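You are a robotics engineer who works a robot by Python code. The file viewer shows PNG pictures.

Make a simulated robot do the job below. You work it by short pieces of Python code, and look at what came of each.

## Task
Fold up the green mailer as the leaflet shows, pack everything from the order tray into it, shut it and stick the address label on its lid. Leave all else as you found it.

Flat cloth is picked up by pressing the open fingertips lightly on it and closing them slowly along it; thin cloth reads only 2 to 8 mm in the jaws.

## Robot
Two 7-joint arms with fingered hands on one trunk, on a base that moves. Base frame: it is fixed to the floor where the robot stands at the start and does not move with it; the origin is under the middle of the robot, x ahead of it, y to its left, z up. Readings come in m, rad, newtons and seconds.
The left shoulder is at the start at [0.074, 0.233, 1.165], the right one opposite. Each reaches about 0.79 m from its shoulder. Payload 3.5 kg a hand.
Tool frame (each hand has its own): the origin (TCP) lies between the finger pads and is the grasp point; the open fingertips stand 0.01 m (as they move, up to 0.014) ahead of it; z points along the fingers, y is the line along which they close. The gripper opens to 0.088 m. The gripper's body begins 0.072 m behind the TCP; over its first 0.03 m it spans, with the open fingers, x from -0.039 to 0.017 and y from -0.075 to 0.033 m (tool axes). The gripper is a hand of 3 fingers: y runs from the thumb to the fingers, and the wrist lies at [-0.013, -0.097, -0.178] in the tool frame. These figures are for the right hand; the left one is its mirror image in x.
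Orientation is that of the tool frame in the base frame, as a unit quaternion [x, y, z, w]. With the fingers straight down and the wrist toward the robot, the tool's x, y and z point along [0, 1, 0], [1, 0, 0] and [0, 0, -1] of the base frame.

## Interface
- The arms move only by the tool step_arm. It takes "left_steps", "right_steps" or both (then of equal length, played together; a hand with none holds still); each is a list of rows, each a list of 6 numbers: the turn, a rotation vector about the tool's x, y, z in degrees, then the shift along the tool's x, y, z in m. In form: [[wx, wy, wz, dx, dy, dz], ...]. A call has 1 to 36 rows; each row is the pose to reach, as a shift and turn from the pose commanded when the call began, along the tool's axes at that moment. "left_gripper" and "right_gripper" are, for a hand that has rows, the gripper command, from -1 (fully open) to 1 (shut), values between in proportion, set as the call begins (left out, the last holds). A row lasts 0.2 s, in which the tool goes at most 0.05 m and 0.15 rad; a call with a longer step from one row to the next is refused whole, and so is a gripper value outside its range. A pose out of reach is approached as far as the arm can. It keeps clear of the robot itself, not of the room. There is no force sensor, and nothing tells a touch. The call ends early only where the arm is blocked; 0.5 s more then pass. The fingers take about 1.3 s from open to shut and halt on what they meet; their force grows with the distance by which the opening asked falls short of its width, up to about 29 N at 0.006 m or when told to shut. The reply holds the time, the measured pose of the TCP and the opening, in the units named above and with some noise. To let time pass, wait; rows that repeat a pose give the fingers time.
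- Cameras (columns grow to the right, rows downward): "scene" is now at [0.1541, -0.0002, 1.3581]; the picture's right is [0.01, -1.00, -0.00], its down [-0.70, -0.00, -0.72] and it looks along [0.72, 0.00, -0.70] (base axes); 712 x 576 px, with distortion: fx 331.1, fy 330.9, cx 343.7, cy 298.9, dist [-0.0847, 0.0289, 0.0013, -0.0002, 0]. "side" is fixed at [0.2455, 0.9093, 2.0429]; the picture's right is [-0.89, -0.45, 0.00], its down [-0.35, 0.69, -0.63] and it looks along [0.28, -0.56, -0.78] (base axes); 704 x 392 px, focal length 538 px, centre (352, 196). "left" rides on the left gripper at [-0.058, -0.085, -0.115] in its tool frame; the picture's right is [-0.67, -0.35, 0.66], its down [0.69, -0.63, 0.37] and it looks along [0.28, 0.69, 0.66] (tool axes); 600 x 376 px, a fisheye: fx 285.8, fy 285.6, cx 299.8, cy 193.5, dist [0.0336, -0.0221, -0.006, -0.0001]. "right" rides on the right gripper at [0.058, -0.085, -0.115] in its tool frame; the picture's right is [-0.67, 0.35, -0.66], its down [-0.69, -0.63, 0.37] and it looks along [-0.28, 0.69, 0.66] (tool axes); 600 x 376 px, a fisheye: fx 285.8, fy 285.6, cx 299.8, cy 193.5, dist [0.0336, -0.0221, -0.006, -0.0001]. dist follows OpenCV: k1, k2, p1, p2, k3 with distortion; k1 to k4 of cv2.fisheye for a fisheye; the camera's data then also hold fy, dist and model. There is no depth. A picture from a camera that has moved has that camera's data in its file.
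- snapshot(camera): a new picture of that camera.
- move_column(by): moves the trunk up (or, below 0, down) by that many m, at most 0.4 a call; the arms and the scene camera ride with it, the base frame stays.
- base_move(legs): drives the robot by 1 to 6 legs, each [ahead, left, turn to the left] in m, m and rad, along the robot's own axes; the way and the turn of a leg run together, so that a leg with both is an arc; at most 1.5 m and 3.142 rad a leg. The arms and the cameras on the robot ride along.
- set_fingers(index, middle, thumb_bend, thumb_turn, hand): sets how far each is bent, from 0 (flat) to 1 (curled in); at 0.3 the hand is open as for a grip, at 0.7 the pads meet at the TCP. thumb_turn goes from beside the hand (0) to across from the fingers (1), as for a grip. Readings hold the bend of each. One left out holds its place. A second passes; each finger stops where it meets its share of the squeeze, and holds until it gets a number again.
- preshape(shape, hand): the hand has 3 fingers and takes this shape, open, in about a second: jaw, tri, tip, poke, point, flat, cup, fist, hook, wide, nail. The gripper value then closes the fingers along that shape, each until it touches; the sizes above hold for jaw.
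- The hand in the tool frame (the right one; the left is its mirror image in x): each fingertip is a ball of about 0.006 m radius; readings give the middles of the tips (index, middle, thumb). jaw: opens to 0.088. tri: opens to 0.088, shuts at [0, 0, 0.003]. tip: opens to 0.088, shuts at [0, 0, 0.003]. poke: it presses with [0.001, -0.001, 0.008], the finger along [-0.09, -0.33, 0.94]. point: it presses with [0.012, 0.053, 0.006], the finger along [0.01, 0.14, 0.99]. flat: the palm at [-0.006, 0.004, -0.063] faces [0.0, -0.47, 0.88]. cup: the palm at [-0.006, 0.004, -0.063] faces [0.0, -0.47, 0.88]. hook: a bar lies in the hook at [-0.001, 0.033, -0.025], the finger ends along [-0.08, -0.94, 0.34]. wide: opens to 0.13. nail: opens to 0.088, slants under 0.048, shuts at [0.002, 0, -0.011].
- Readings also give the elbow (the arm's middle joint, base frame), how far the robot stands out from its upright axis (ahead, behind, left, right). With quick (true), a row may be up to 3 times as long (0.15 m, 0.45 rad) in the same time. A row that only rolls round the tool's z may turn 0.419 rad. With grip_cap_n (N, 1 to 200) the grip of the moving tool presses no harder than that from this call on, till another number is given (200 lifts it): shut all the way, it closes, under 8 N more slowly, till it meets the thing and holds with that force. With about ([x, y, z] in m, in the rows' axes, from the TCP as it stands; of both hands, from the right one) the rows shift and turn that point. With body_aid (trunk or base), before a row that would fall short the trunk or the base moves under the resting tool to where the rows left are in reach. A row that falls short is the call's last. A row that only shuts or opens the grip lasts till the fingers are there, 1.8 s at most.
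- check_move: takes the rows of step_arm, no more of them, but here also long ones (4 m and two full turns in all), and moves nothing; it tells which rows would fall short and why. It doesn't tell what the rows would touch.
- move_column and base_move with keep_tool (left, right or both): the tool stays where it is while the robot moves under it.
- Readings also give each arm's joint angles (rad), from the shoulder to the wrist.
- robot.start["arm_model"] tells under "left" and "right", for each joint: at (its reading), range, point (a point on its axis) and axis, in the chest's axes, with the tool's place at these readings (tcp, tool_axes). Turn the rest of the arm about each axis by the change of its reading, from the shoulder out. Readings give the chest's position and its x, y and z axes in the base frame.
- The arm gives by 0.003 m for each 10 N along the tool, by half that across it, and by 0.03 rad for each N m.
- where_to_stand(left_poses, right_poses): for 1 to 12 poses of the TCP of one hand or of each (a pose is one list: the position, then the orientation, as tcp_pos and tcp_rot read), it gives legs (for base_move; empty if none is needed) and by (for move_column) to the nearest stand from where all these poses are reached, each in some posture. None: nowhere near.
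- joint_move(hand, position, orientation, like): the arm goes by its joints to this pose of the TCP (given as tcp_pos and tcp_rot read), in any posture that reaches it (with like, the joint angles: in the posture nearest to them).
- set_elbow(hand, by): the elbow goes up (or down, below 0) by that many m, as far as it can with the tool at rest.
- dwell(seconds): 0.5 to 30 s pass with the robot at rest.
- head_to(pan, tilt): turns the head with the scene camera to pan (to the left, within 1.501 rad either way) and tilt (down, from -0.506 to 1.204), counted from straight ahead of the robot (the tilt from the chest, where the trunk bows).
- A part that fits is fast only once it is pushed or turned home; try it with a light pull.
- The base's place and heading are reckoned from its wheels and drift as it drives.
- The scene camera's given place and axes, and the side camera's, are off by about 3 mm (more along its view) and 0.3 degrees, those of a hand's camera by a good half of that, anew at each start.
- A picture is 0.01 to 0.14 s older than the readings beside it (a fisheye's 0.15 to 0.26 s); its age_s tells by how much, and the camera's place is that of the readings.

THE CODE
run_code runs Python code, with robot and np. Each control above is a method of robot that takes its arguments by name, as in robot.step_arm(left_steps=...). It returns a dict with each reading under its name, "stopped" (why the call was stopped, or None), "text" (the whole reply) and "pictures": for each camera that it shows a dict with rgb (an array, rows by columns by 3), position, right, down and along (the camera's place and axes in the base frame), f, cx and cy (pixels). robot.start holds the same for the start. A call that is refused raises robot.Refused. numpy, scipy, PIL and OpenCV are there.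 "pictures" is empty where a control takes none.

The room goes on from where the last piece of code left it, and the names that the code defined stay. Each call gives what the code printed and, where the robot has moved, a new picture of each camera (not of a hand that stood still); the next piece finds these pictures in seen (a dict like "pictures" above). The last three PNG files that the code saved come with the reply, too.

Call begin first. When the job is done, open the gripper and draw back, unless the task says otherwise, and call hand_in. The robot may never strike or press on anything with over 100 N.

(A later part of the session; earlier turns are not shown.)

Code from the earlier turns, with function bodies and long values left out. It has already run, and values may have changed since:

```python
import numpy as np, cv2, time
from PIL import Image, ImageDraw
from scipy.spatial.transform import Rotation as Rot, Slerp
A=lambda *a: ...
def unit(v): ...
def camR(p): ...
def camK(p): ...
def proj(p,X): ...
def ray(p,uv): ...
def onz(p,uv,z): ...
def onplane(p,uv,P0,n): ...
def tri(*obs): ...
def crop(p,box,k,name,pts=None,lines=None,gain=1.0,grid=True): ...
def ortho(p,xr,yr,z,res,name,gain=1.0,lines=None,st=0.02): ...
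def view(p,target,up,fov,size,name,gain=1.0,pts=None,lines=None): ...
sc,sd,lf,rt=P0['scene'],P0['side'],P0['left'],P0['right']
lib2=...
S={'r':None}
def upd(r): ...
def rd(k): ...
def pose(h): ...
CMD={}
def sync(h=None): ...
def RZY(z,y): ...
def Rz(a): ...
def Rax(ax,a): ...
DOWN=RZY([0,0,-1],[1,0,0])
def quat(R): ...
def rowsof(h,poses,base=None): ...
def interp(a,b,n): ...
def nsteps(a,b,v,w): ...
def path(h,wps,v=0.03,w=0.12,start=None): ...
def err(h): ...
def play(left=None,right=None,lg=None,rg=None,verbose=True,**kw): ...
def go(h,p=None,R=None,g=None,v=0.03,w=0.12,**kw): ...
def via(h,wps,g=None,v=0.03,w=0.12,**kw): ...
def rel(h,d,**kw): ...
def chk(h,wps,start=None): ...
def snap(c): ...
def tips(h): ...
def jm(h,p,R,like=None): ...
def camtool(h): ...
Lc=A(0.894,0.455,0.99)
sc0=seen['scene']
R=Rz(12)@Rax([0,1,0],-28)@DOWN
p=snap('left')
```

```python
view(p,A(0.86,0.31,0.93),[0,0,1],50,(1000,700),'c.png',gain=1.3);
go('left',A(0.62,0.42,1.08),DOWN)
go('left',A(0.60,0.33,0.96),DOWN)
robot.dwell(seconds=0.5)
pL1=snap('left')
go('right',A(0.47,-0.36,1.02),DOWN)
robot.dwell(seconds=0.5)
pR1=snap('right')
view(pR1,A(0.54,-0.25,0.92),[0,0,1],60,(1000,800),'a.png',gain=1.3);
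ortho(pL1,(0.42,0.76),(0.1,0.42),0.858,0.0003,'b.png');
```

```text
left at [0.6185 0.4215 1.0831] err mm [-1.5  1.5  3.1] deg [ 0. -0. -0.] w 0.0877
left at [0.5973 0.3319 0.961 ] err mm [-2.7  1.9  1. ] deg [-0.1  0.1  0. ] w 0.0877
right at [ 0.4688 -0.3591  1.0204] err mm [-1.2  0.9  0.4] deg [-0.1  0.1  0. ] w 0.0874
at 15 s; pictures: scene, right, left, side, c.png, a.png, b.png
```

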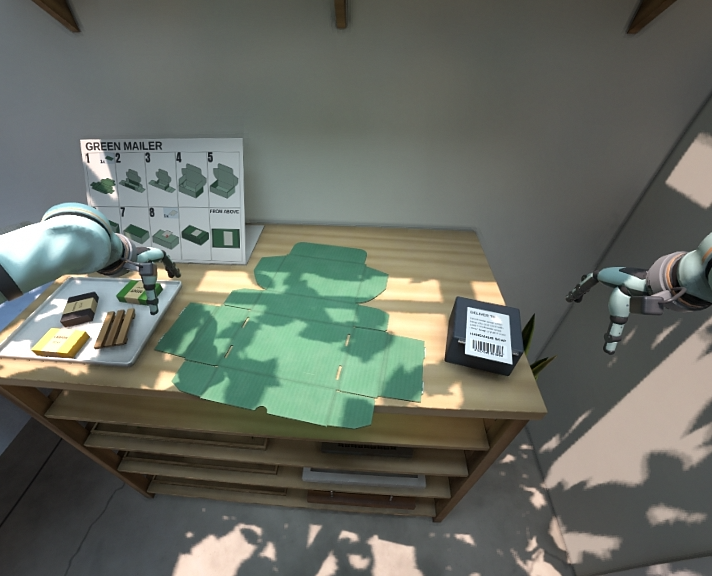

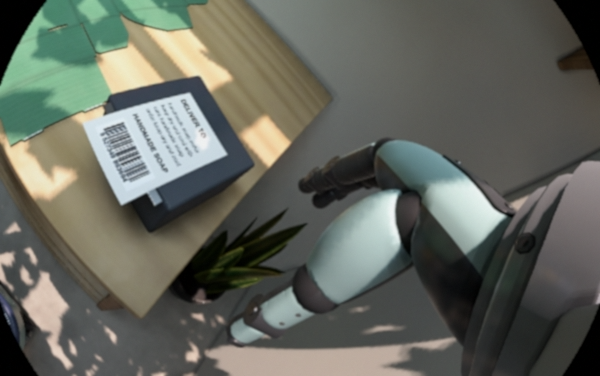

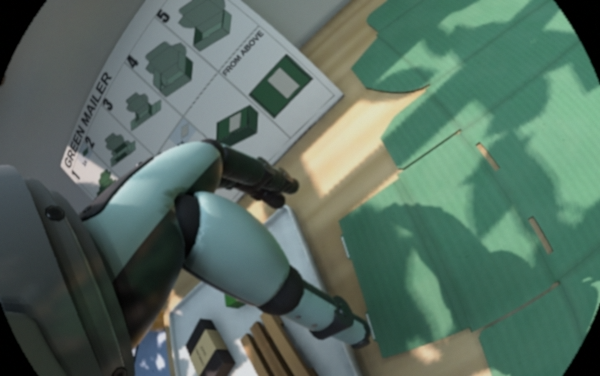

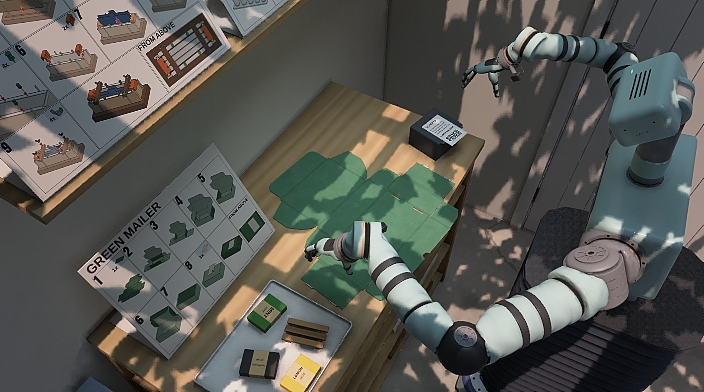

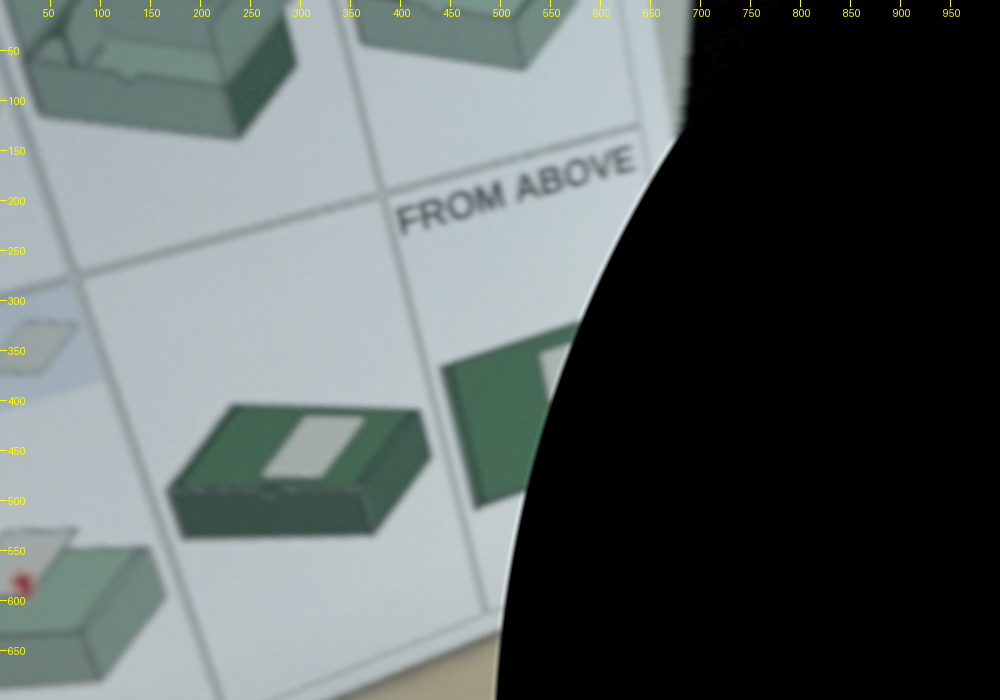

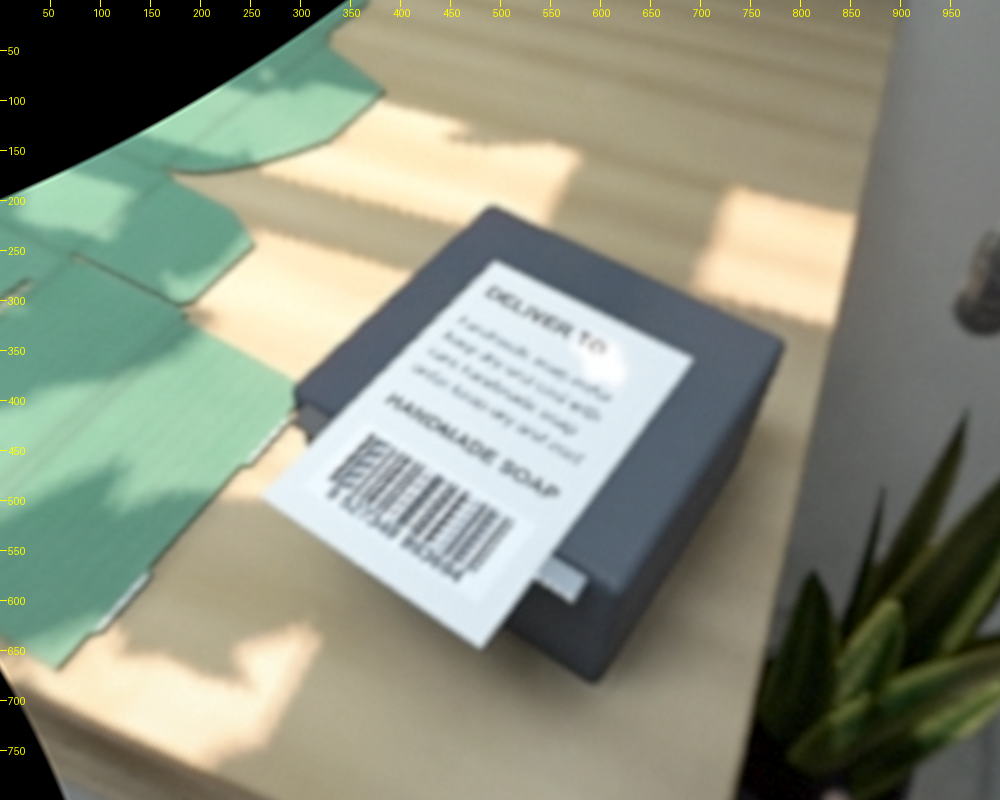

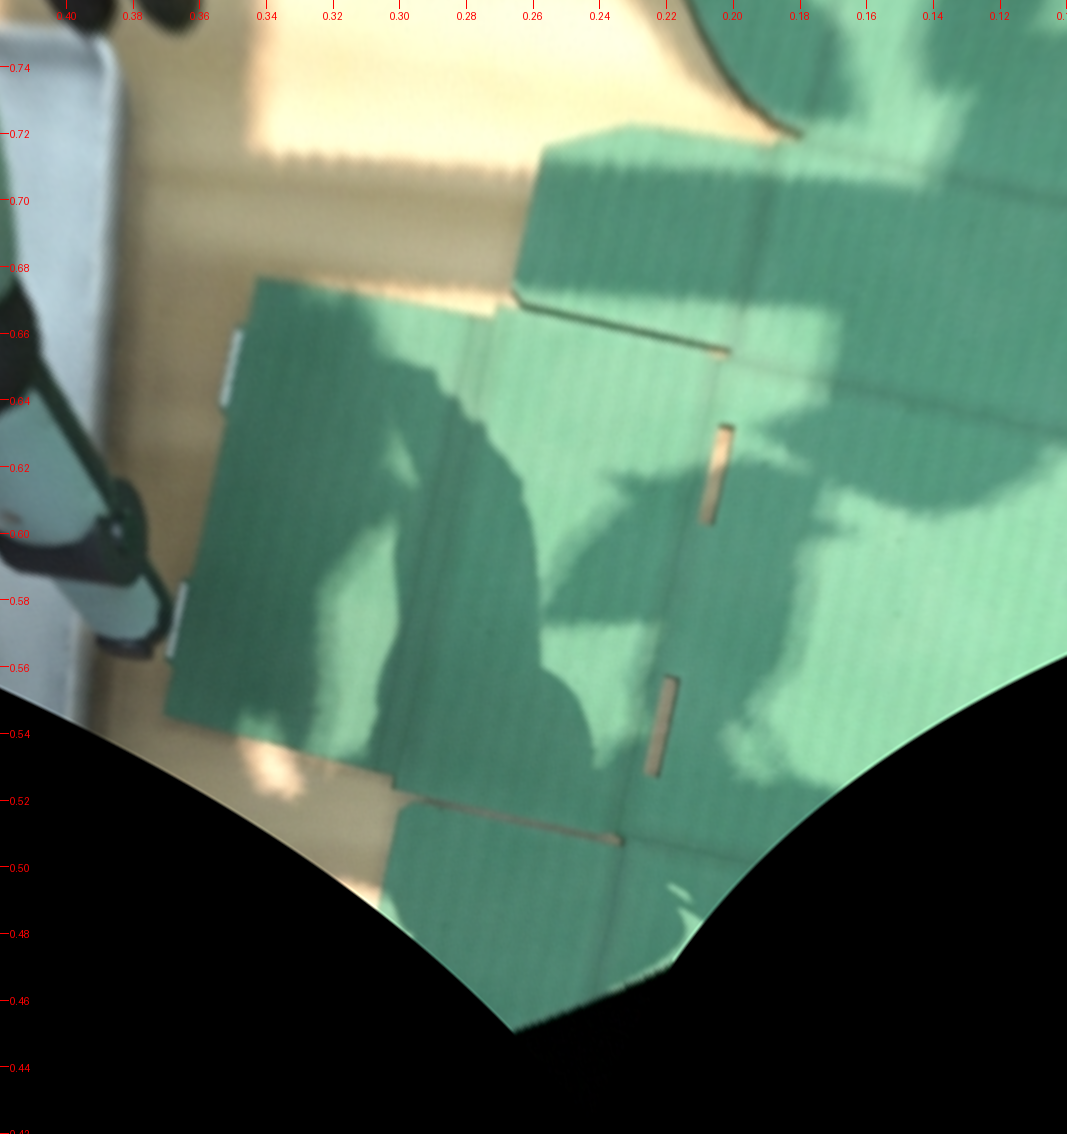

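```python
def toolview(p,h,name=None,res=0.0005,yr=(-0.2,0.12),zr=(-0.22,0.04),x=0.0,plane='yz',ps=None):
    P,R=ps or pose(h)
    a=np.arange(yr[0],yr[1],res); b=np.arange(zr[0],zr[1],res)
    Y,Z=np.meshgrid(a,b)
    Q=np.stack([np.full_like(Y,x),Y,Z],-1) if plane=='yz' else np.stack([Y,np.full_like(Y,x),Z],-1)
    uv=proj(p,P+Q.reshape(-1,3)@R.T).reshape(len(b),len(a),2).astype(np.float32)
    im=cv2.remap(p['rgb'],uv[...,0],uv[...,1],cv2.INTER_CUBIC)
    im=np.clip(255*(im/255.)**(1/1.4),0,255).astype(np.uint8)
    im=Image.fromarray(im); d=ImageDraw.Draw(im)
    for y in np.arange(np.ceil(yr[0]/.02)*.02,yr[1],.02):
        d.text(((y-yr[0])/res-8,0),'%d'%round(y*1000),fill=(255,255,0))
        for z in np.arange(np.ceil(zr[0]/.02)*.02,zr[1],.02):
            u,v=(y-yr[0])/res,(z-zr[0])/res; d.ellipse([u-1,v-1,u+1,v+1],fill=(255,0,0))
    for z in np.arange(np.ceil(zr[0]/.02)*.02,zr[1],.02): d.text((0,(z-zr[0])/res-5),'%d'%round(z*1000),fill=(255,255,0))
    for t in rd(h+'_fingertips'):
        u,v=((t[1] if plane=='yz' else t[0])-yr[0])/res,(t[2]-zr[0])/res; r=0.006/res; d.ellipse([u-r,v-r,u+r,v+r],outline=(0,255,255))
    if name: im.save(name)
    return im
def tile(ims,nc,name):
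    w=max(i.size[0] for i in ims);h=max(i.size[1] for i in ims); nr=(len(ims)+nc-1)//nc
    o=Image.new('RGB',(w*nc,h*nr))
    for k,i in enumerate(ims): o.paste(i,((k%nc)*w,(k//nc)*h))
    o.save(name)
go('left',A(0.50,0.36,1.05),DOWN)
R=Rax([0,1,0],35)@Rz(90)@DOWN
print(R)
print(chk('right',[(A(0.45,-0.2,1.08),Rz(45)@DOWN),(A(0.42,0.0,1.03),R)]))
```

```text
left at [0.4982 0.3602 1.0499] err mm [-1.8  0.2 -0.1] deg [-0.1 -0.1  0. ] w 0.0877
[[-0.8192  0.     -0.5736]
 [ 0.      1.      0.    ]
 [ 0.5736 -0.     -0.8192]]
every row is in reach
right fingertips at the last pose, as now bent (base frame): [[0.413, 0.049, 1.033], [0.424, 0.05, 1.024], [0.417, -0.05, 1.031]]
at 16 s; pictures: scene, left, side
```

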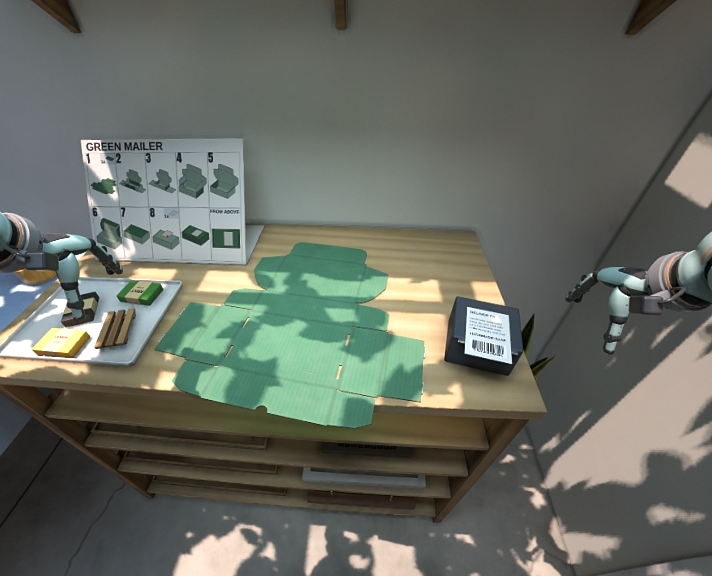

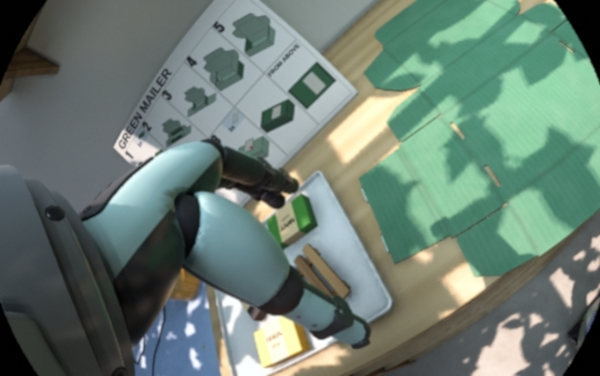

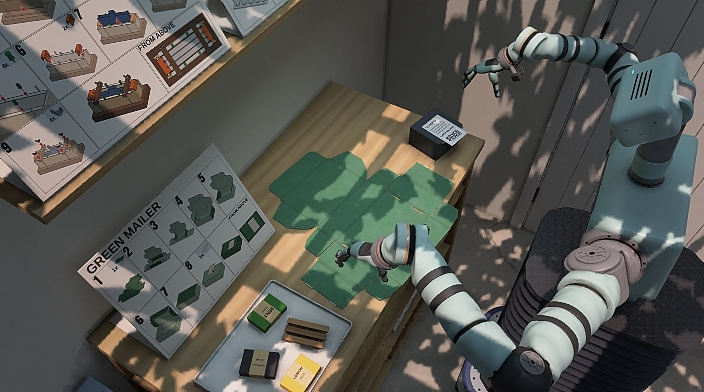

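```python
via('right',[(A(0.45,-0.2,1.10),Rz(45)@DOWN),(A(0.40,0.02,1.06),R)])
ims=[]
def shot(lbl):
    robot.dwell(seconds=0.5); p=snap('scene'); im=toolview(p,'right',yr=(-0.14,0.11),zr=(-0.19,0.03),res=0.0005)
    ImageDraw.Draw(im).text((200,20),lbl,fill=(255,255,255)); ims.append(im); print(lbl,rd('right_bend'),rd('right_fingertips'),rd('right_grip_width'))
shot('jaw')
go('right',g=0.4); go('right'); shot('jaw .4')
go('right',g=1); go('right'); shot('jaw shut')
for sh in ['poke','point','flat','hook','nail']:
    upd(robot.preshape(shape=sh,hand='right')); shot(sh)
go('right',g=1); go('right'); shot('nail shut')
tile(ims,3,'a.png')
```

```text
right at [0.3993 0.0201 1.0609] err mm [-0.7  0.1  0.9] deg [-0.1 -0.2 -0.1] w 0.0874
jaw [0.3, 0.3, 0.3, 0.97] [[0.0042, 0.0492, 0.0022], [-0.0093, 0.05, 0.003], [0.0, -0.05, 0.0005]] 0.0874
right at [0.3992 0.0196 1.0611] err mm [-0.8 -0.4  1.1] deg [-0.1 -0.2 -0.1] w 0.0262
right at [0.3992 0.0196 1.0611] err mm [-0.8 -0.4  1.1] deg [-0.1 -0.2 -0.1] w 0.0266
jaw .4 [0.59, 0.59, 0.59, 1.0] [[0.0047, 0.0191, 0.0033], [-0.0085, 0.0185, 0.003], [-0.0005, -0.0195, 0.0017]] 0.0266
right at [0.3992 0.0197 1.0611] err mm [-0.8 -0.3  1.1] deg [-0.1 -0.2 -0.1] w 0.0
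right at [0.3992 0.0196 1.0611] err mm [-0.8 -0.4  1.1] deg [-0.1 -0.2 -0.1] w 0.0
jaw shut [0.72, 0.72, 0.74, 1.0] [[0.0052, -0.0002, 0.0015], [-0.009, 0.0001, 0.0022], [-0.0021, 0.0021, 0.0002]] 0.0
poke [0.67, 0.9, 1.0, 0.93] [[0.0013, 0.0048, 0.0032], [-0.0083, -0.0027, -0.0359], [0.0097, 0.0023, -0.0317]] 0.0
point [0.27, 0.98, 1.0, 0.64] [[0.0115, 0.0547, -0.0011], [-0.0081, -0.0064, -0.0453], [0.0142, 0.0282, -0.0229]] 0.0
flat [0.04, 0.07, 0.34, 0.22] [[0.0088, 0.0787, -0.0176], [-0.0107, 0.081, -0.0092], [0.0343, 0.047, -0.0394]] 0.0804
hook [0.58, 0.49, 0.77, 0.16] [[0.0067, 0.0289, -0.0135], [-0.0092, 0.0342, -0.0065], [0.041, 0.0415, -0.0352]] 0.04
nail [0.32, 0.89, 0.34, 0.92] [[0.0006, 0.0484, 0.0016], [-0.0067, -0.0007, -0.0347], [0.0071, -0.0452, 0.0028]] 0.0765
right at [0.3992 0.0196 1.0611] err mm [-0.8 -0.4  1.1] deg [-0.1 -0.2 -0.1] w 0.0
right at [0.3992 0.0196 1.0611] err mm [-0.8 -0.4  1.1] deg [-0.1 -0.2 -0.1] w 0.0
nail shut [0.76, 0.97, 0.55, 1.0] [[0.0029, 0.0018, -0.0109], [-0.0076, -0.0031, -0.044], [0.0025, -0.0045, -0.0116]] 0.0
at 40 s; pictures: scene, right, side, a.png
```

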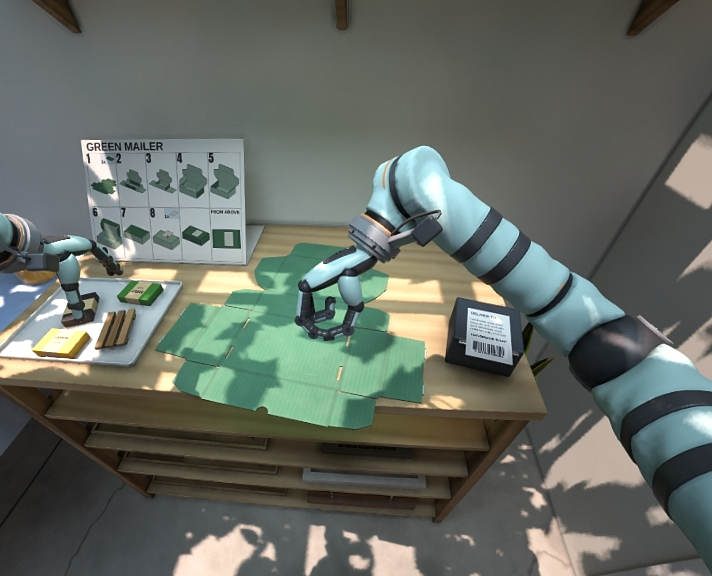

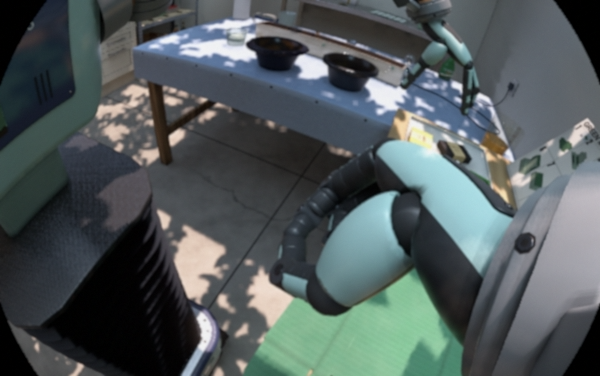

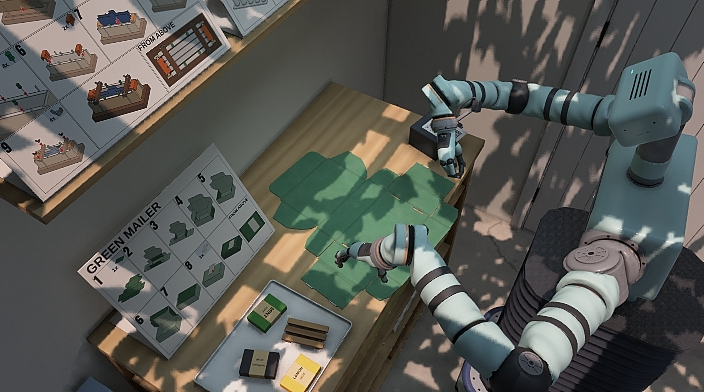

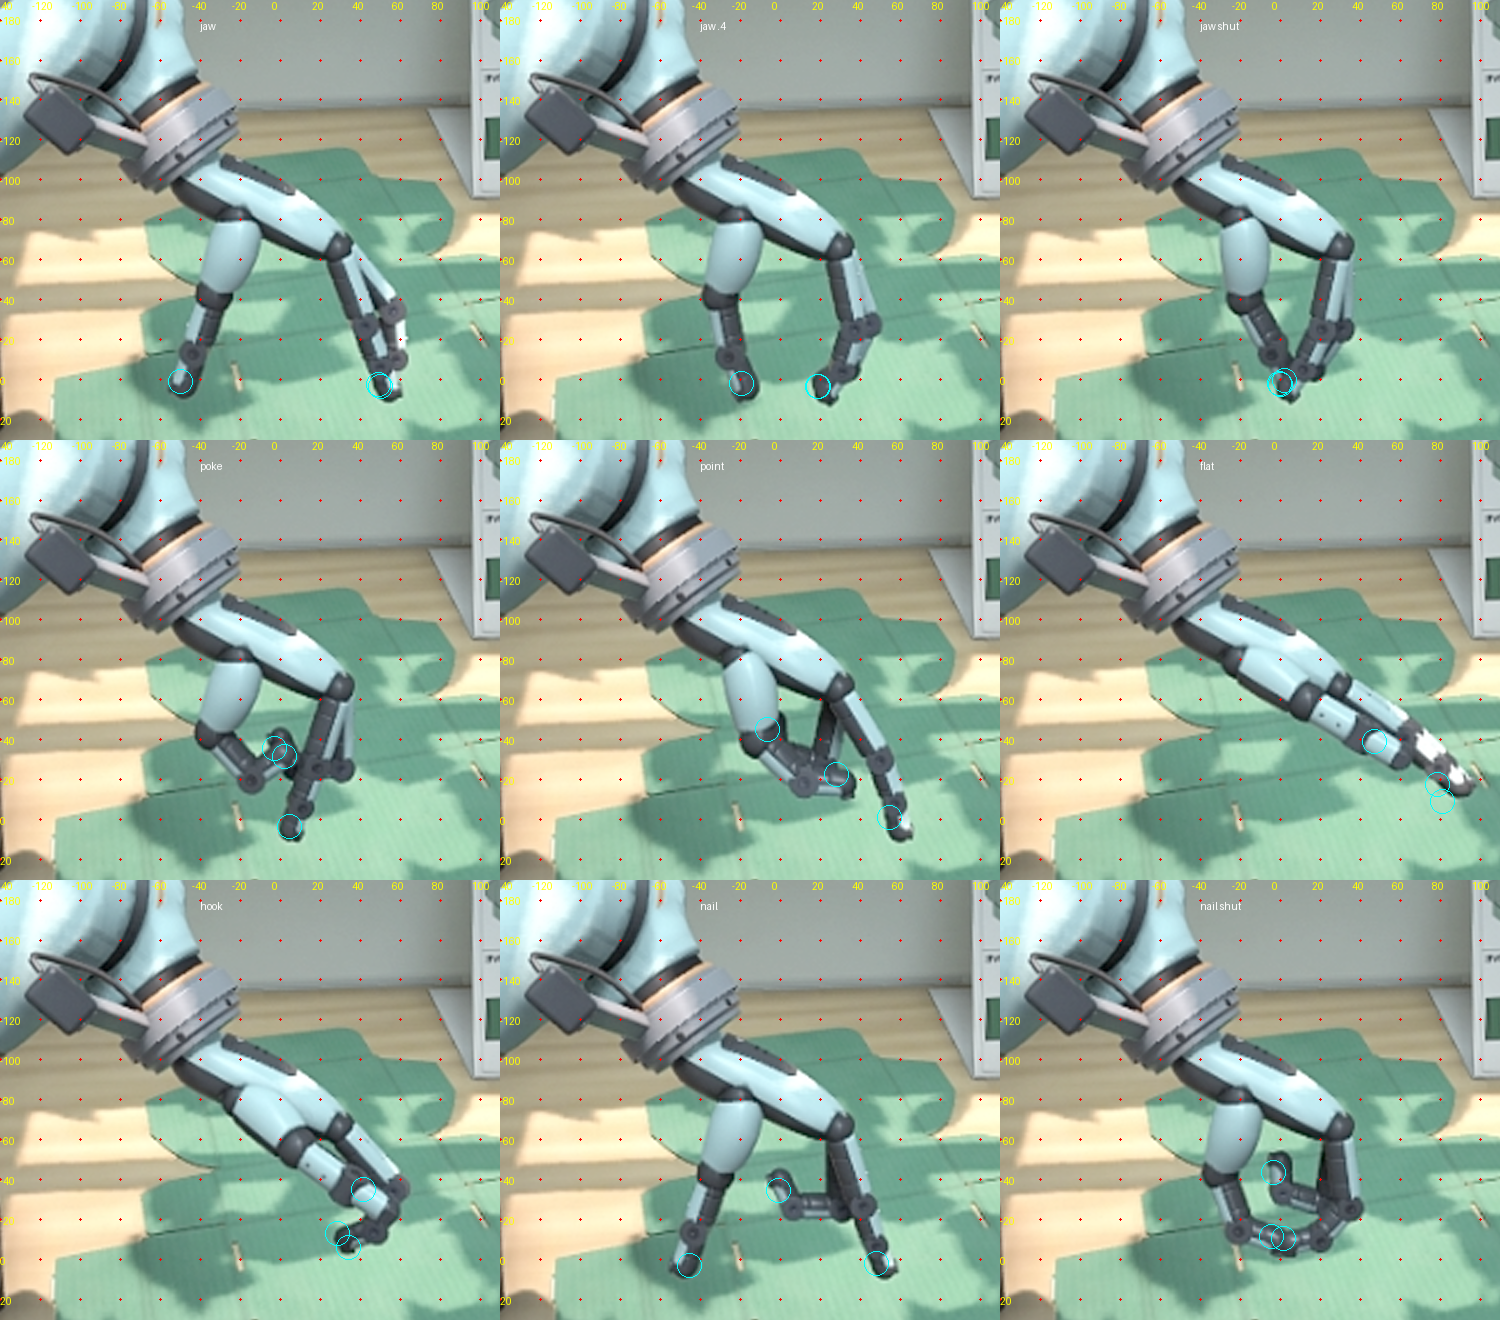

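```python
upd(robot.preshape(shape='jaw',hand='right'))
via('right',[(A(0.45,-0.1,1.06),Rz(45)@DOWN),(A(0.52,-0.14,0.98),DOWN)])
robot.dwell(seconds=0.5); pR2=snap('right')
go('right',A(0.72,-0.12,0.98),DOWN)
robot.dwell(seconds=0.5); pR3=snap('right')
ortho(pR2,(0.36,0.70),(-0.18,0.18),0.858,0.0003,'a.png');
ortho(pR3,(0.62,0.94),(-0.14,0.24),0.858,0.0003,'b.png');
```

```text
right at [ 0.5189 -0.1397  0.9814] err mm [-1.1  0.3  1.4] deg [0.2 0.  0.2] w 0.082
right at [ 0.7166 -0.1205  0.981 ] err mm [-3.4 -0.5  1. ] deg [0.2 0.1 0.2] w 0.0821
at 50 s; pictures: scene, right, side, a.png, b.png
```

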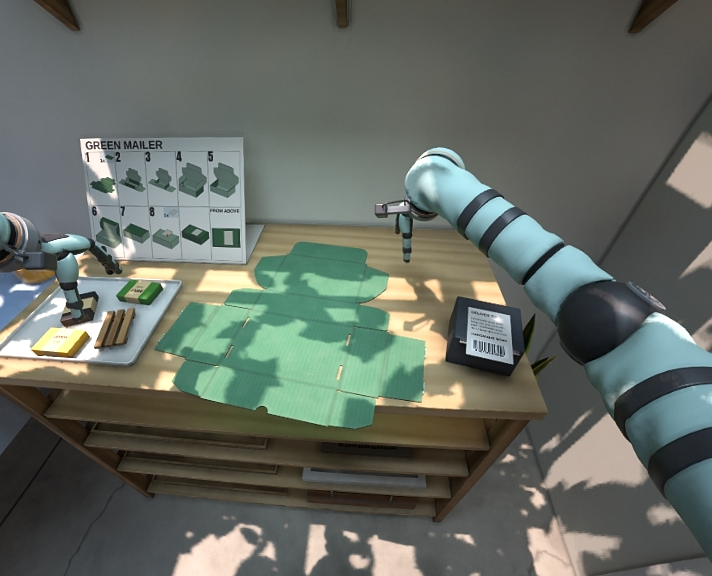

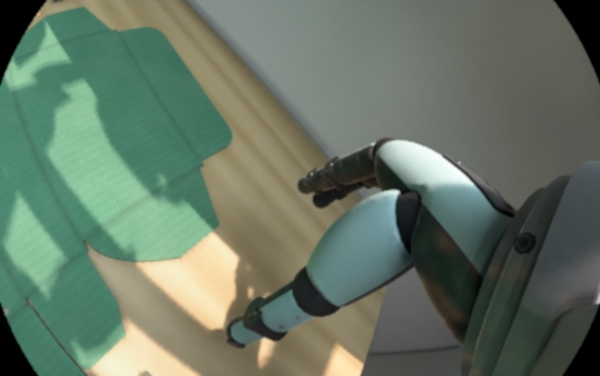

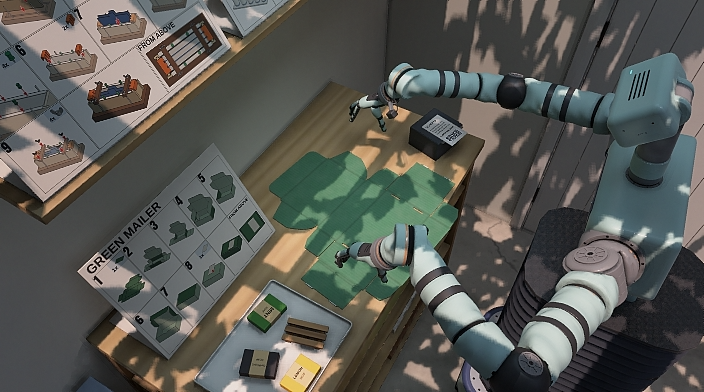

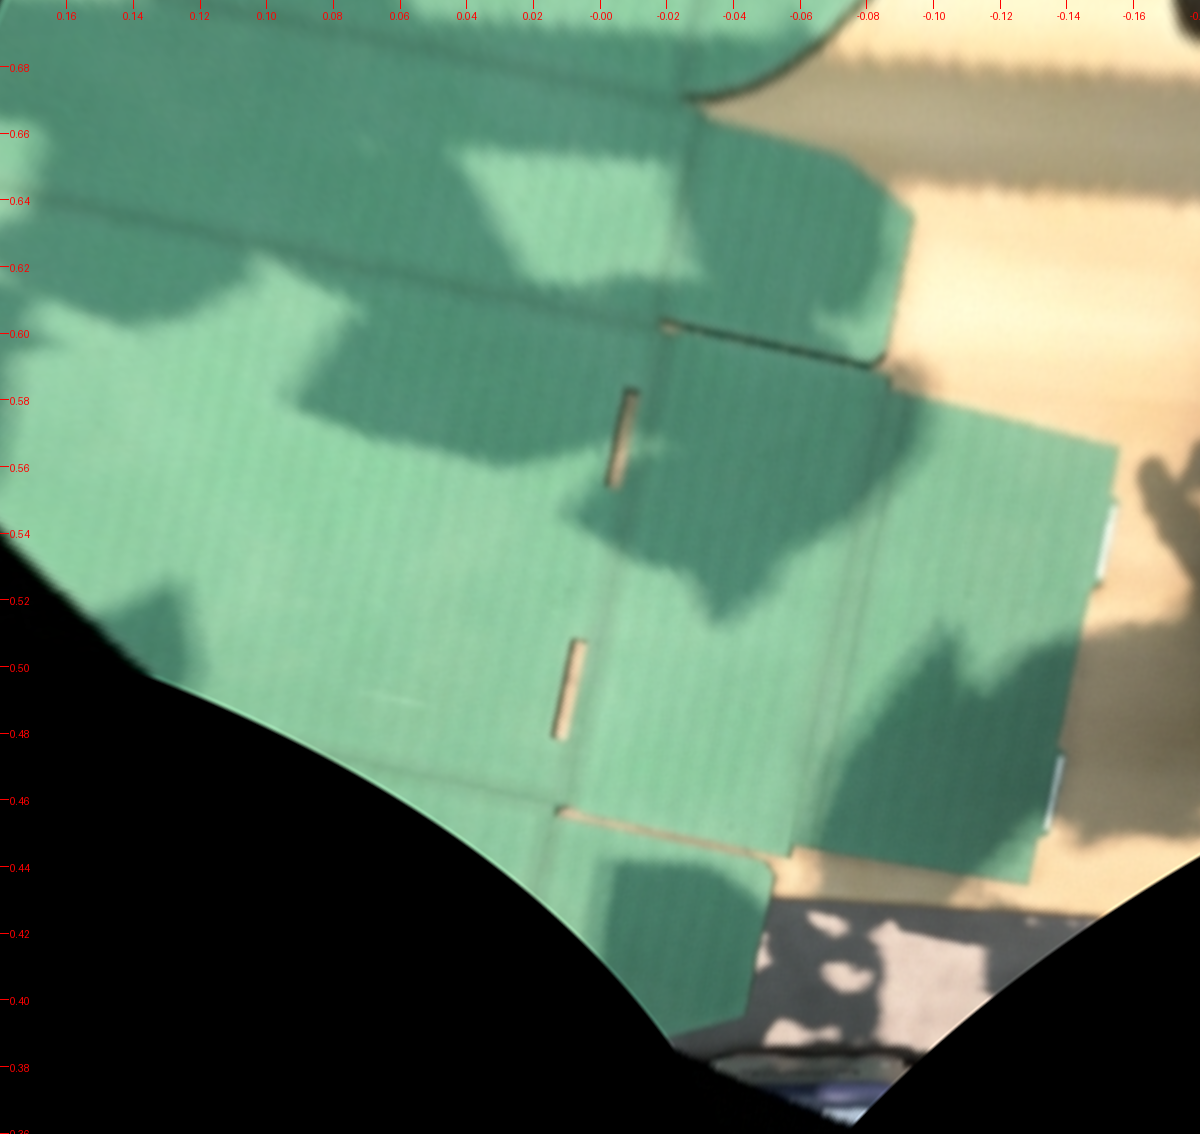

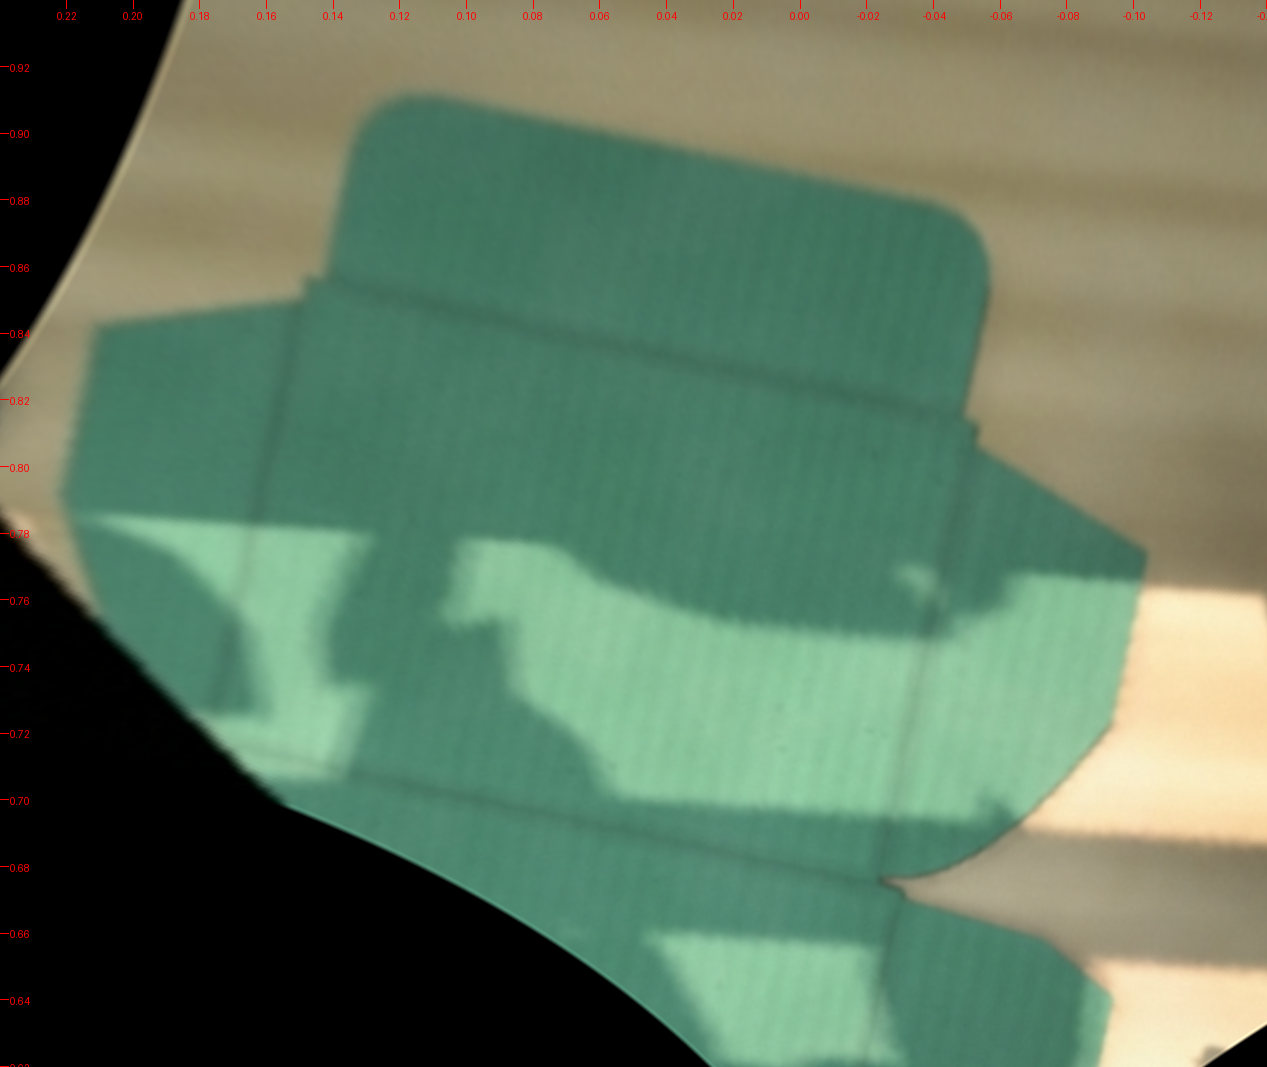

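```python
go('right',A(0.72,-0.16,0.90),DOWN,g=0.5)
go('right',A(0.72,-0.16,0.876),DOWN,v=0.01)
for z in np.arange(0.874,0.858,-0.001):
    go('right',A(0.72,-0.16,z),verbose=False)
    p_,R_=pose('right')
    print('%.4f'%z,p_,((p_-CMD['right'][0])*1000).round(1),tips('right')[:,2],rd('right_bend'),err('right')[1].round(2))
    if p_[2]-z>0.0028: break
rel('right',[0,0,0.03])
```

```text
right at [ 0.718  -0.1599  0.9045] err mm [-2.   0.1  4.5] deg [0.2 0.  0.2] w 0.0195
right at [ 0.719  -0.1587  0.8787] err mm [-1.   1.3  2.7] deg [0.2 0.  0.2] w 0.0206
0.8740 [ 0.7175 -0.1595  0.8762] [-2.5  0.5  2.2] [0.8729 0.8732 0.8727] [0.6, 0.6, 0.61, 1.0] [0.16 0.   0.16]
0.8730 [ 0.718  -0.1598  0.8754] [-2.   0.2  2.4] [0.8721 0.8724 0.8719] [0.6, 0.6, 0.61, 1.0] [0.16 0.   0.16]
0.8720 [ 0.7187 -0.1606  0.8749] [-1.3 -0.6  2.9] [0.8716 0.8719 0.8714] [0.6, 0.6, 0.61, 1.0] [0.16 0.   0.16]
right at [ 0.7178 -0.1588  0.9042] err mm [-2.2  1.2  2.2] deg [0.2 0.  0.2] w 0.0206
at 55 s; pictures: scene, right, side
```

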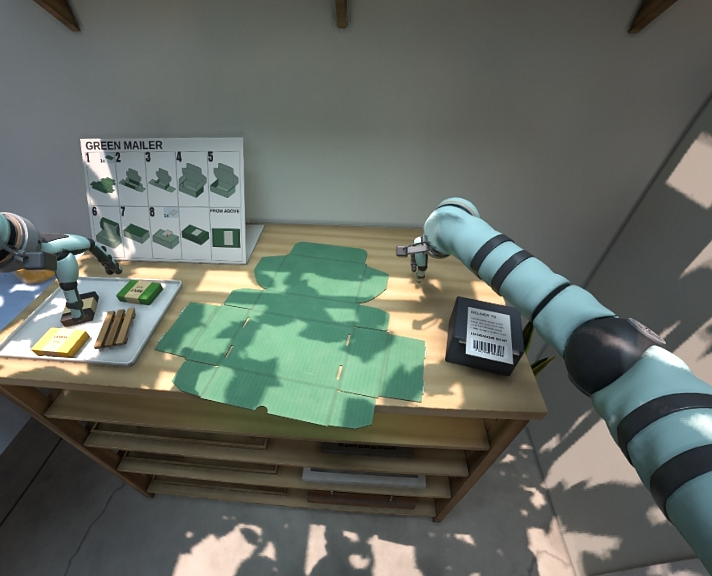

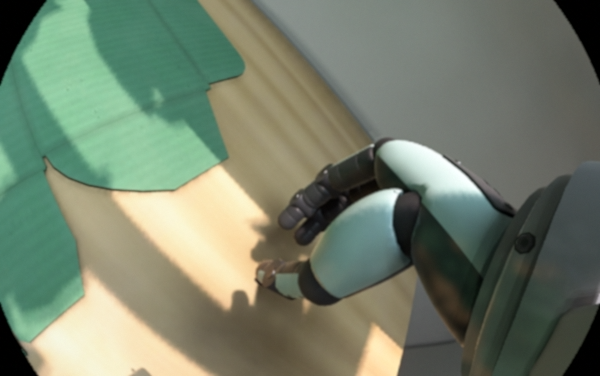

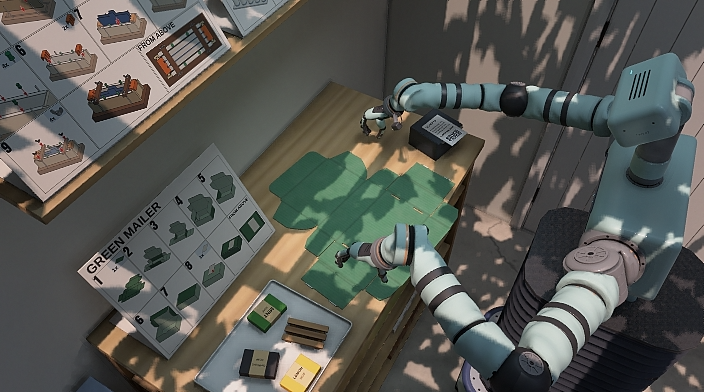

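```python
go('right',A(0.72,-0.16,0.874),DOWN,v=0.01)
for z in np.arange(0.871,0.854,-0.001):
    go('right',A(0.72,-0.16,z),verbose=False)
    p_,R_=pose('right')
    print('%.4f'%z,p_,((p_-CMD['right'][0])*1000).round(1),tips('right')[:,2],A(rd('right_fingertips'))[:,1:].ravel(),err('right')[1].round(2))
    if p_[2]-z>0.0052: break
rel('right',[0,0,0.03])
```

```text
right at [ 0.7174 -0.1606  0.8757] err mm [-2.6 -0.6  1.7] deg [0.2 0.  0.2] w 0.0206
0.8710 [ 0.7186 -0.1602  0.8716] [-1.4 -0.2  0.6] [0.8683 0.8686 0.8681] [ 0.0175  0.0033  0.0176  0.003  -0.0177  0.0035] [0.16 0.   0.16]
0.8700 [ 0.7183 -0.1591  0.8709] [-1.7  0.9  0.9] [0.8676 0.8679 0.8674] [ 0.0175  0.0033  0.0176  0.003  -0.0177  0.0035] [0.16 0.   0.16]
0.8690 [ 0.7194 -0.1595  0.8709] [-0.6  0.5  1.9] [0.8676 0.8679 0.8674] [ 0.0175  0.0033  0.0176  0.003  -0.0177  0.0035] [0.16 0.   0.32]
0.8680 [ 0.7186 -0.1599  0.869 ] [-1.4  0.1  1. ] [0.8657 0.866  0.8655] [ 0.0175  0.0033  0.0176  0.003  -0.0177  0.0035] [0.16 0.   0.16]
0.8670 [ 0.7195 -0.1598  0.868 ] [-0.5  0.2  1. ] [0.8647 0.865  0.8645] [ 0.0175  0.0033  0.0176  0.003  -0.0177  0.0035] [0.16 0.   0.16]
0.8660 [ 0.7197 -0.1606  0.8673] [-0.3 -0.6  1.3] [0.864  0.8643 0.8638] [ 0.0175  0.0033  0.0176  0.003  -0.0177  0.0035] [0.16 0.   0.16]
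0.8650 [ 0.7192 -0.1594  0.8664] [-0.8  0.6  1.4] [0.8631 0.8634 0.8629] [ 0.0175  0.0033  0.0176  0.003  -0.0177  0.0035] [0.16 0.   0.16]
0.8640 [ 0.7195 -0.1571  0.8647] [-0.5  2.9  0.7] [0.8614 0.8617 0.8612] [ 0.0175  0.0033  0.0176  0.003  -0.0177  0.0035] [0.16 0.   0.16]
0.8630 [ 0.7201 -0.1592  0.8657] [0.1 0.8 2.7] [0.8624 0.8627 0.8622] [ 0.0175  0.0033  0.0176  0.003  -0.0177  0.0035] [0.16 0.   0.16]
0.8620 [ 0.7198 -0.1596  0.8655] [-0.2  0.4  3.5] [0.8622 0.8625 0.862 ] [ 0.0175  0.0033  0.0176  0.003  -0.0177  0.0035] [0.16 0.   0.16]
0.8610 [ 0.719  -0.1593  0.8641] [-1.   0.7  3.1] [0.8608 0.8611 0.8606] [ 0.0175  0.0033  0.0176  0.003  -0.0177  0.0035] [0.16 0.   0.16]
0.8600 [ 0.7186 -0.1586  0.8633] [-1.4  1.4  3.3] [0.86   0.8603 0.8598] [ 0.0175  0.0033  0.0176  0.003  -0.0177  0.0035] [0.16 0.   0.16]
0.8590 [ 0.718  -0.1579  0.8617] [-2.   2.1  2.7] [0.8584 0.8587 0.8582] [ 0.0175  0.0033  0.0176  0.003  -0.0177  0.0035] [0.16 0.   0.16]
0.8580 [ 0.7188 -0.1603  0.8597] [-1.2 -0.3  1.7] [0.8564 0.8567 0.8562] [ 0.0175  0.0033  0.0176  0.003  -0.0177  0.0035] [0.16 0.   0.16]
0.8570 [ 0.7185 -0.1603  0.8595] [-1.5 -0.3  2.5] [0.8562 0.8565 0.8576] [ 0.0175  0.0033  0.0176  0.003  -0.0177  0.0019] [ 0.24 -0.08  0.32]
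0.8560 [ 0.7186 -0.1602  0.8594] [-1.4 -0.2  3.4] [0.8561 0.8564 0.8575] [ 0.0175  0.0033  0.0176  0.003  -0.0177  0.0019] [ 0.24 -0.08  0.16]
0.8550 [ 0.7188 -0.1601  0.8593] [-1.2 -0.1  4.3] [0.8561 0.8563 0.8574] [ 0.0175  0.0033  0.0176  0.003  -0.0182  0.0018] [ 0.32 -0.16  0.24]
0.8540 [ 0.7188 -0.1601  0.8593] [-1.2 -0.1  5.3] [0.8561 0.8564 0.8574] [ 0.0175  0.0033  0.0176  0.003  -0.0182  0.0018] [ 0.32 -0.32  0.24]
right at [ 0.7181 -0.1594  0.886 ] err mm [-1.9  0.6  2. ] deg [ 0.2 -0.1  0.2] w 0.0209
at 66 s; pictures: scene, right, side
```

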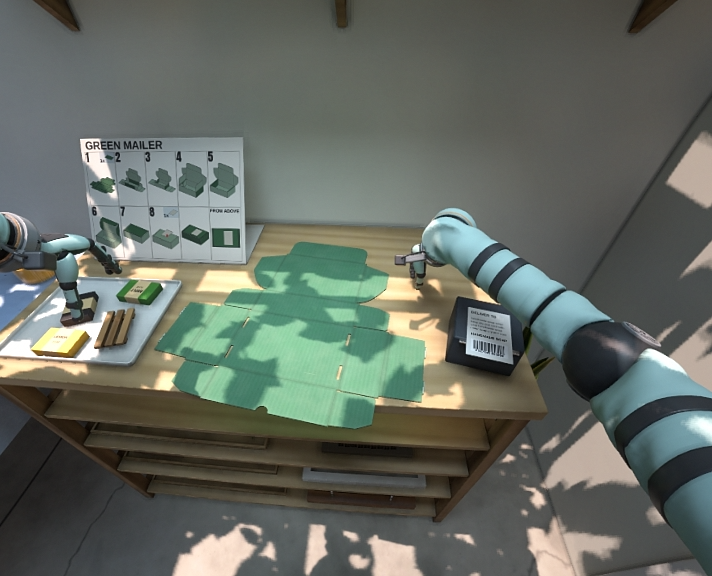

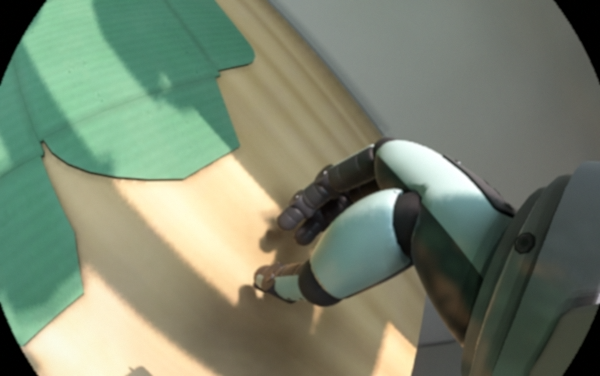

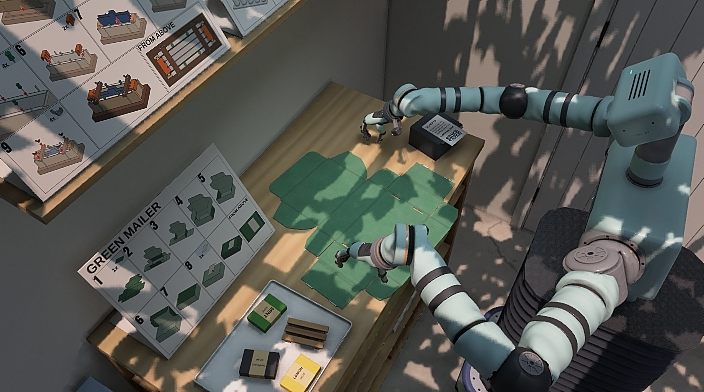

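```python
from scipy.optimize import least_squares
def o2px(p,top,left,res,uv,z=0.858): return proj(p,A(top-uv[1]*res,left-uv[0]*res,z))
OB=[]
def add(cam,p,top,left,res,d):
    for k,uv in d.items(): OB.append((cam,p,k,o2px(p,top,left,res,uv)))
add('right',pR2,.70,.18,.0003,dict(rib=(1119,448),rif=(1029,884),rsb=(622,438),rsf=(570,689),reb=(914,216),ref=(744,1015)))
add('right',pR3,.94,.24,.0003,dict(reb=(1113,993),rw1=(1147,551),rw2=(1112,725),lw1=(96,325),lw2=(60,495)))
add('left',pL1,.76,.42,.0003,dict(lib=(258,276),lif=(164,714),lsb=(717,475),lsf=(662,726),leb=(543,148)))
add('scene',sc,1.0,.72,.0008,dict(rib=(1095,542),rif=(1059,709),rsb=(906,539),rsf=(886,634),reb=(1016,453),ref=(953,759),rw1=(1030,283),rw2=(1016,349),lw1=(629,199),lw2=(616,262),lib=(464,408),lif=(429,575),lsb=(639,482),lsf=(619,578),leb=(570,361)))
add('side',sd,1.0,.72,.0008,dict(rsb=(906,538),rsf=(886,633),reb=(1019,452),rw1=(1033,284),lw1=(631,200),lw2=(618,262),lib=(468,407),lif=(432,573),lsb=(642,481),lsf=(621,577),leb=(572,360)))
names=sorted({o[2] for o in OB}); cams=['scene','side','left','right']
def corr(p,c):
    R=camR(p); q=dict(p); q['position']=p['position']+R@c[:3]; R2=R@Rot.from_rotvec(c[3:]).as_matrix()
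    q['right'],q['down'],q['along']=R2.T; return q
def res(x,fixz=True):
    C={c:x[6*i:6*i+6] for i,c in enumerate(cams)}; X=x[24:-1].reshape(-1,3); r=[]
    for cam,p,k,uv in OB: r+=list((proj(corr(p,C[cam]),X[names.index(k)])-uv)/(0.4 if cam in('scene','side') else 1.0))
    for c in cams:
        s=1 if c in('scene','side') else .55
        r+=list(C[c][:3]/(s*A(.003,.003,.006)))+list(C[c][3:]/(s*.005))
    for k,P in zip(names,X): r.append((P[2]-x[-1])/(0.0005 if k[1]=='s' else 0.004))
    if fixz: r.append((x[-1]-0.8515)/0.001)
    return np.array(r)
X0=np.array([[onz(p,uv,0.855) for c,p,k,uv in OB if k==n][0] for n in names])
for fz in (False,True):
    sol=least_squares(res,np.r_[np.zeros(24),X0.ravel(),0.855],x_scale=0.003,args=(fz,))
    print('cost',sol.cost,'z',sol.x[-1])
    for i,c in enumerate(cams): print(c,sol.x[6*i:6*i+3]*1000,np.degrees(sol.x[6*i+3:6*i+6]))
PT=dict(zip(names,sol.x[24:-1].reshape(-1,3)))
for k,v in PT.items(): print(k,v)
CAL={c:sol.x[6*i:6*i+6] for i,c in enumerate(cams)}
```

```text
cost 9.76739155781783 z 0.8525424980785254
scene [1.1373 0.1794 3.6447] [0.0072 0.2034 0.0815]
side [-0.2123 -0.1514 -4.0246] [-0.0139 -0.1345  0.0903]
left [-0.5503  1.9349  1.5673] [-0.1361 -0.0343 -0.0201]
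right [1.6931 0.5314 1.9765] [-0.036   0.1187 -0.0196]
cost 9.862134489696652 z 0.8516817157131543
scene [1.2084 0.299  3.931 ] [-0.0048  0.2064  0.0823]
side [-0.3151 -0.0381 -4.2951] [-0.0217 -0.1447  0.094 ]
left [-0.4057  2.0135  2.14  ] [-0.1385 -0.0305 -0.019 ]
right [1.559  0.6331 2.615 ] [-0.0412  0.1169 -0.0216]
leb [0.7182 0.2611 0.852 ]
lib [0.6796 0.3463 0.8526]
lif [0.546  0.3752 0.8521]
lsb [0.6201 0.2062 0.8518]
lsf [0.543  0.2228 0.8517]
lw1 [0.8481 0.2137 0.8518]
lw2 [0.7973 0.2245 0.8518]
reb [ 0.644  -0.0975  0.8508]
ref [ 0.3968 -0.0453  0.8518]
rib [ 0.5707 -0.1602  0.8523]
rif [ 0.437  -0.1317  0.8515]
rsb [ 0.5742 -0.0079  0.8516]
rsf [0.4975 0.0083 0.8516]
rw1 [ 0.7791 -0.1083  0.8528]
rw2 [ 0.7266 -0.0972  0.852 ]
at 66 s; pictures: none, as the robot has not moved
```

```python
ZT=0.850
def cal(p,c): 
    if p.get('cal'): return p
    q=corr(p,CAL[c]); q['cal']=True; return q
def snap(c):
    r=robot.snapshot(camera=c); return cal(r['pictures'][c],c)
def SE(c): return cal(seen[c],c)
BX=dict(o=A(0.5587,0.10735,ZT+0.001),yaw=-12.04)
def BR(): return BX['R'] if 'R' in BX else Rz(BX['yaw'])@np.array([[0,1,0],[-1,0,0],[0,0,1.]])   # columns: u (right), v (away), w (up)
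def B(*a): return BX['o']+A(*a)@BR().T
def toB(P): return (A(P)-BX['o'])@BR()
def borth(p,ur,vr,w,res,name,gain=1.0,lines=None,st=0.02):
    us=np.arange(ur[0],ur[1],res); vs=np.arange(vr[1],vr[0],-res)
    U,V=np.meshgrid(us,vs); P=B(np.stack([U,V,np.full_like(U,w)],-1).reshape(-1,3))
    uv=proj(p,P).reshape(len(vs),len(us),2).astype(np.float32)
    a=cv2.remap(p['rgb'],uv[...,0],uv[...,1],cv2.INTER_CUBIC)
    if gain!=1: a=np.clip(255*(a/255.)**(1/gain),0,255).astype(np.uint8)
    im=Image.fromarray(a); d=ImageDraw.Draw(im)
    for x in np.arange(np.ceil(vr[0]/st)*st,vr[1],st):
        v=(vr[1]-x)/res; d.line([0,v,8,v],fill=(255,0,0)); d.text((10,v-5),'%d'%round(x*1000),fill=(255,0,0))
    for y in np.arange(np.ceil(ur[0]/st)*st,ur[1],st):
        u=(y-ur[0])/res; d.line([u,0,u,8],fill=(255,0,0)); d.text((u-10,10),'%d'%round(y*1000),fill=(255,0,0))
    if lines is not None:
        for L in lines: d.line([((q[0]-ur[0])/res,(vr[1]-q[1])/res) for q in toB(L)],fill=(255,0,255))
    if name: im.save(name)
    return im
for k,v in PT.items(): print(k,(toB(v)*1000).round(1))
borth(cal(pR2,'right'),(0,0.28),(-0.16,0.16),0.0007,0.00025,'a.png');
borth(cal(pR3,'right'),(-0.18,0.2),(0.1,0.38),0.0007,0.00025,'b.png');
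borth(cal(sc0,'scene'),(-0.28,0.28),(-0.16,0.38),0.0007,0.0005,'c.png');
```

```text
leb [-183.6  124.     1. ]
lib [-259.    68.4    1.6]
lif [-259.3  -68.3    1.1]
lsb [-109.5   39.4    0.8]
lsf [-109.6  -39.4    0.7]
lw1 [-164.4  260.8    0.8]
lw2 [-164.3  208.9    0.8]
reb [182.6 126.2  -0.2]
ref [ 183.  -126.5    0.8]
rib [259.2  67.5   1.3]
rif [259.1 -69.1   0.5]
rsb [109.5  39.2   0.6]
rsf [109.6 -39.2   0.6]
rw1 [164.9 260.5   1.8]
rw2 [165.  206.9   1. ]
at 66 s; pictures: a.png, b.png, c.png
```

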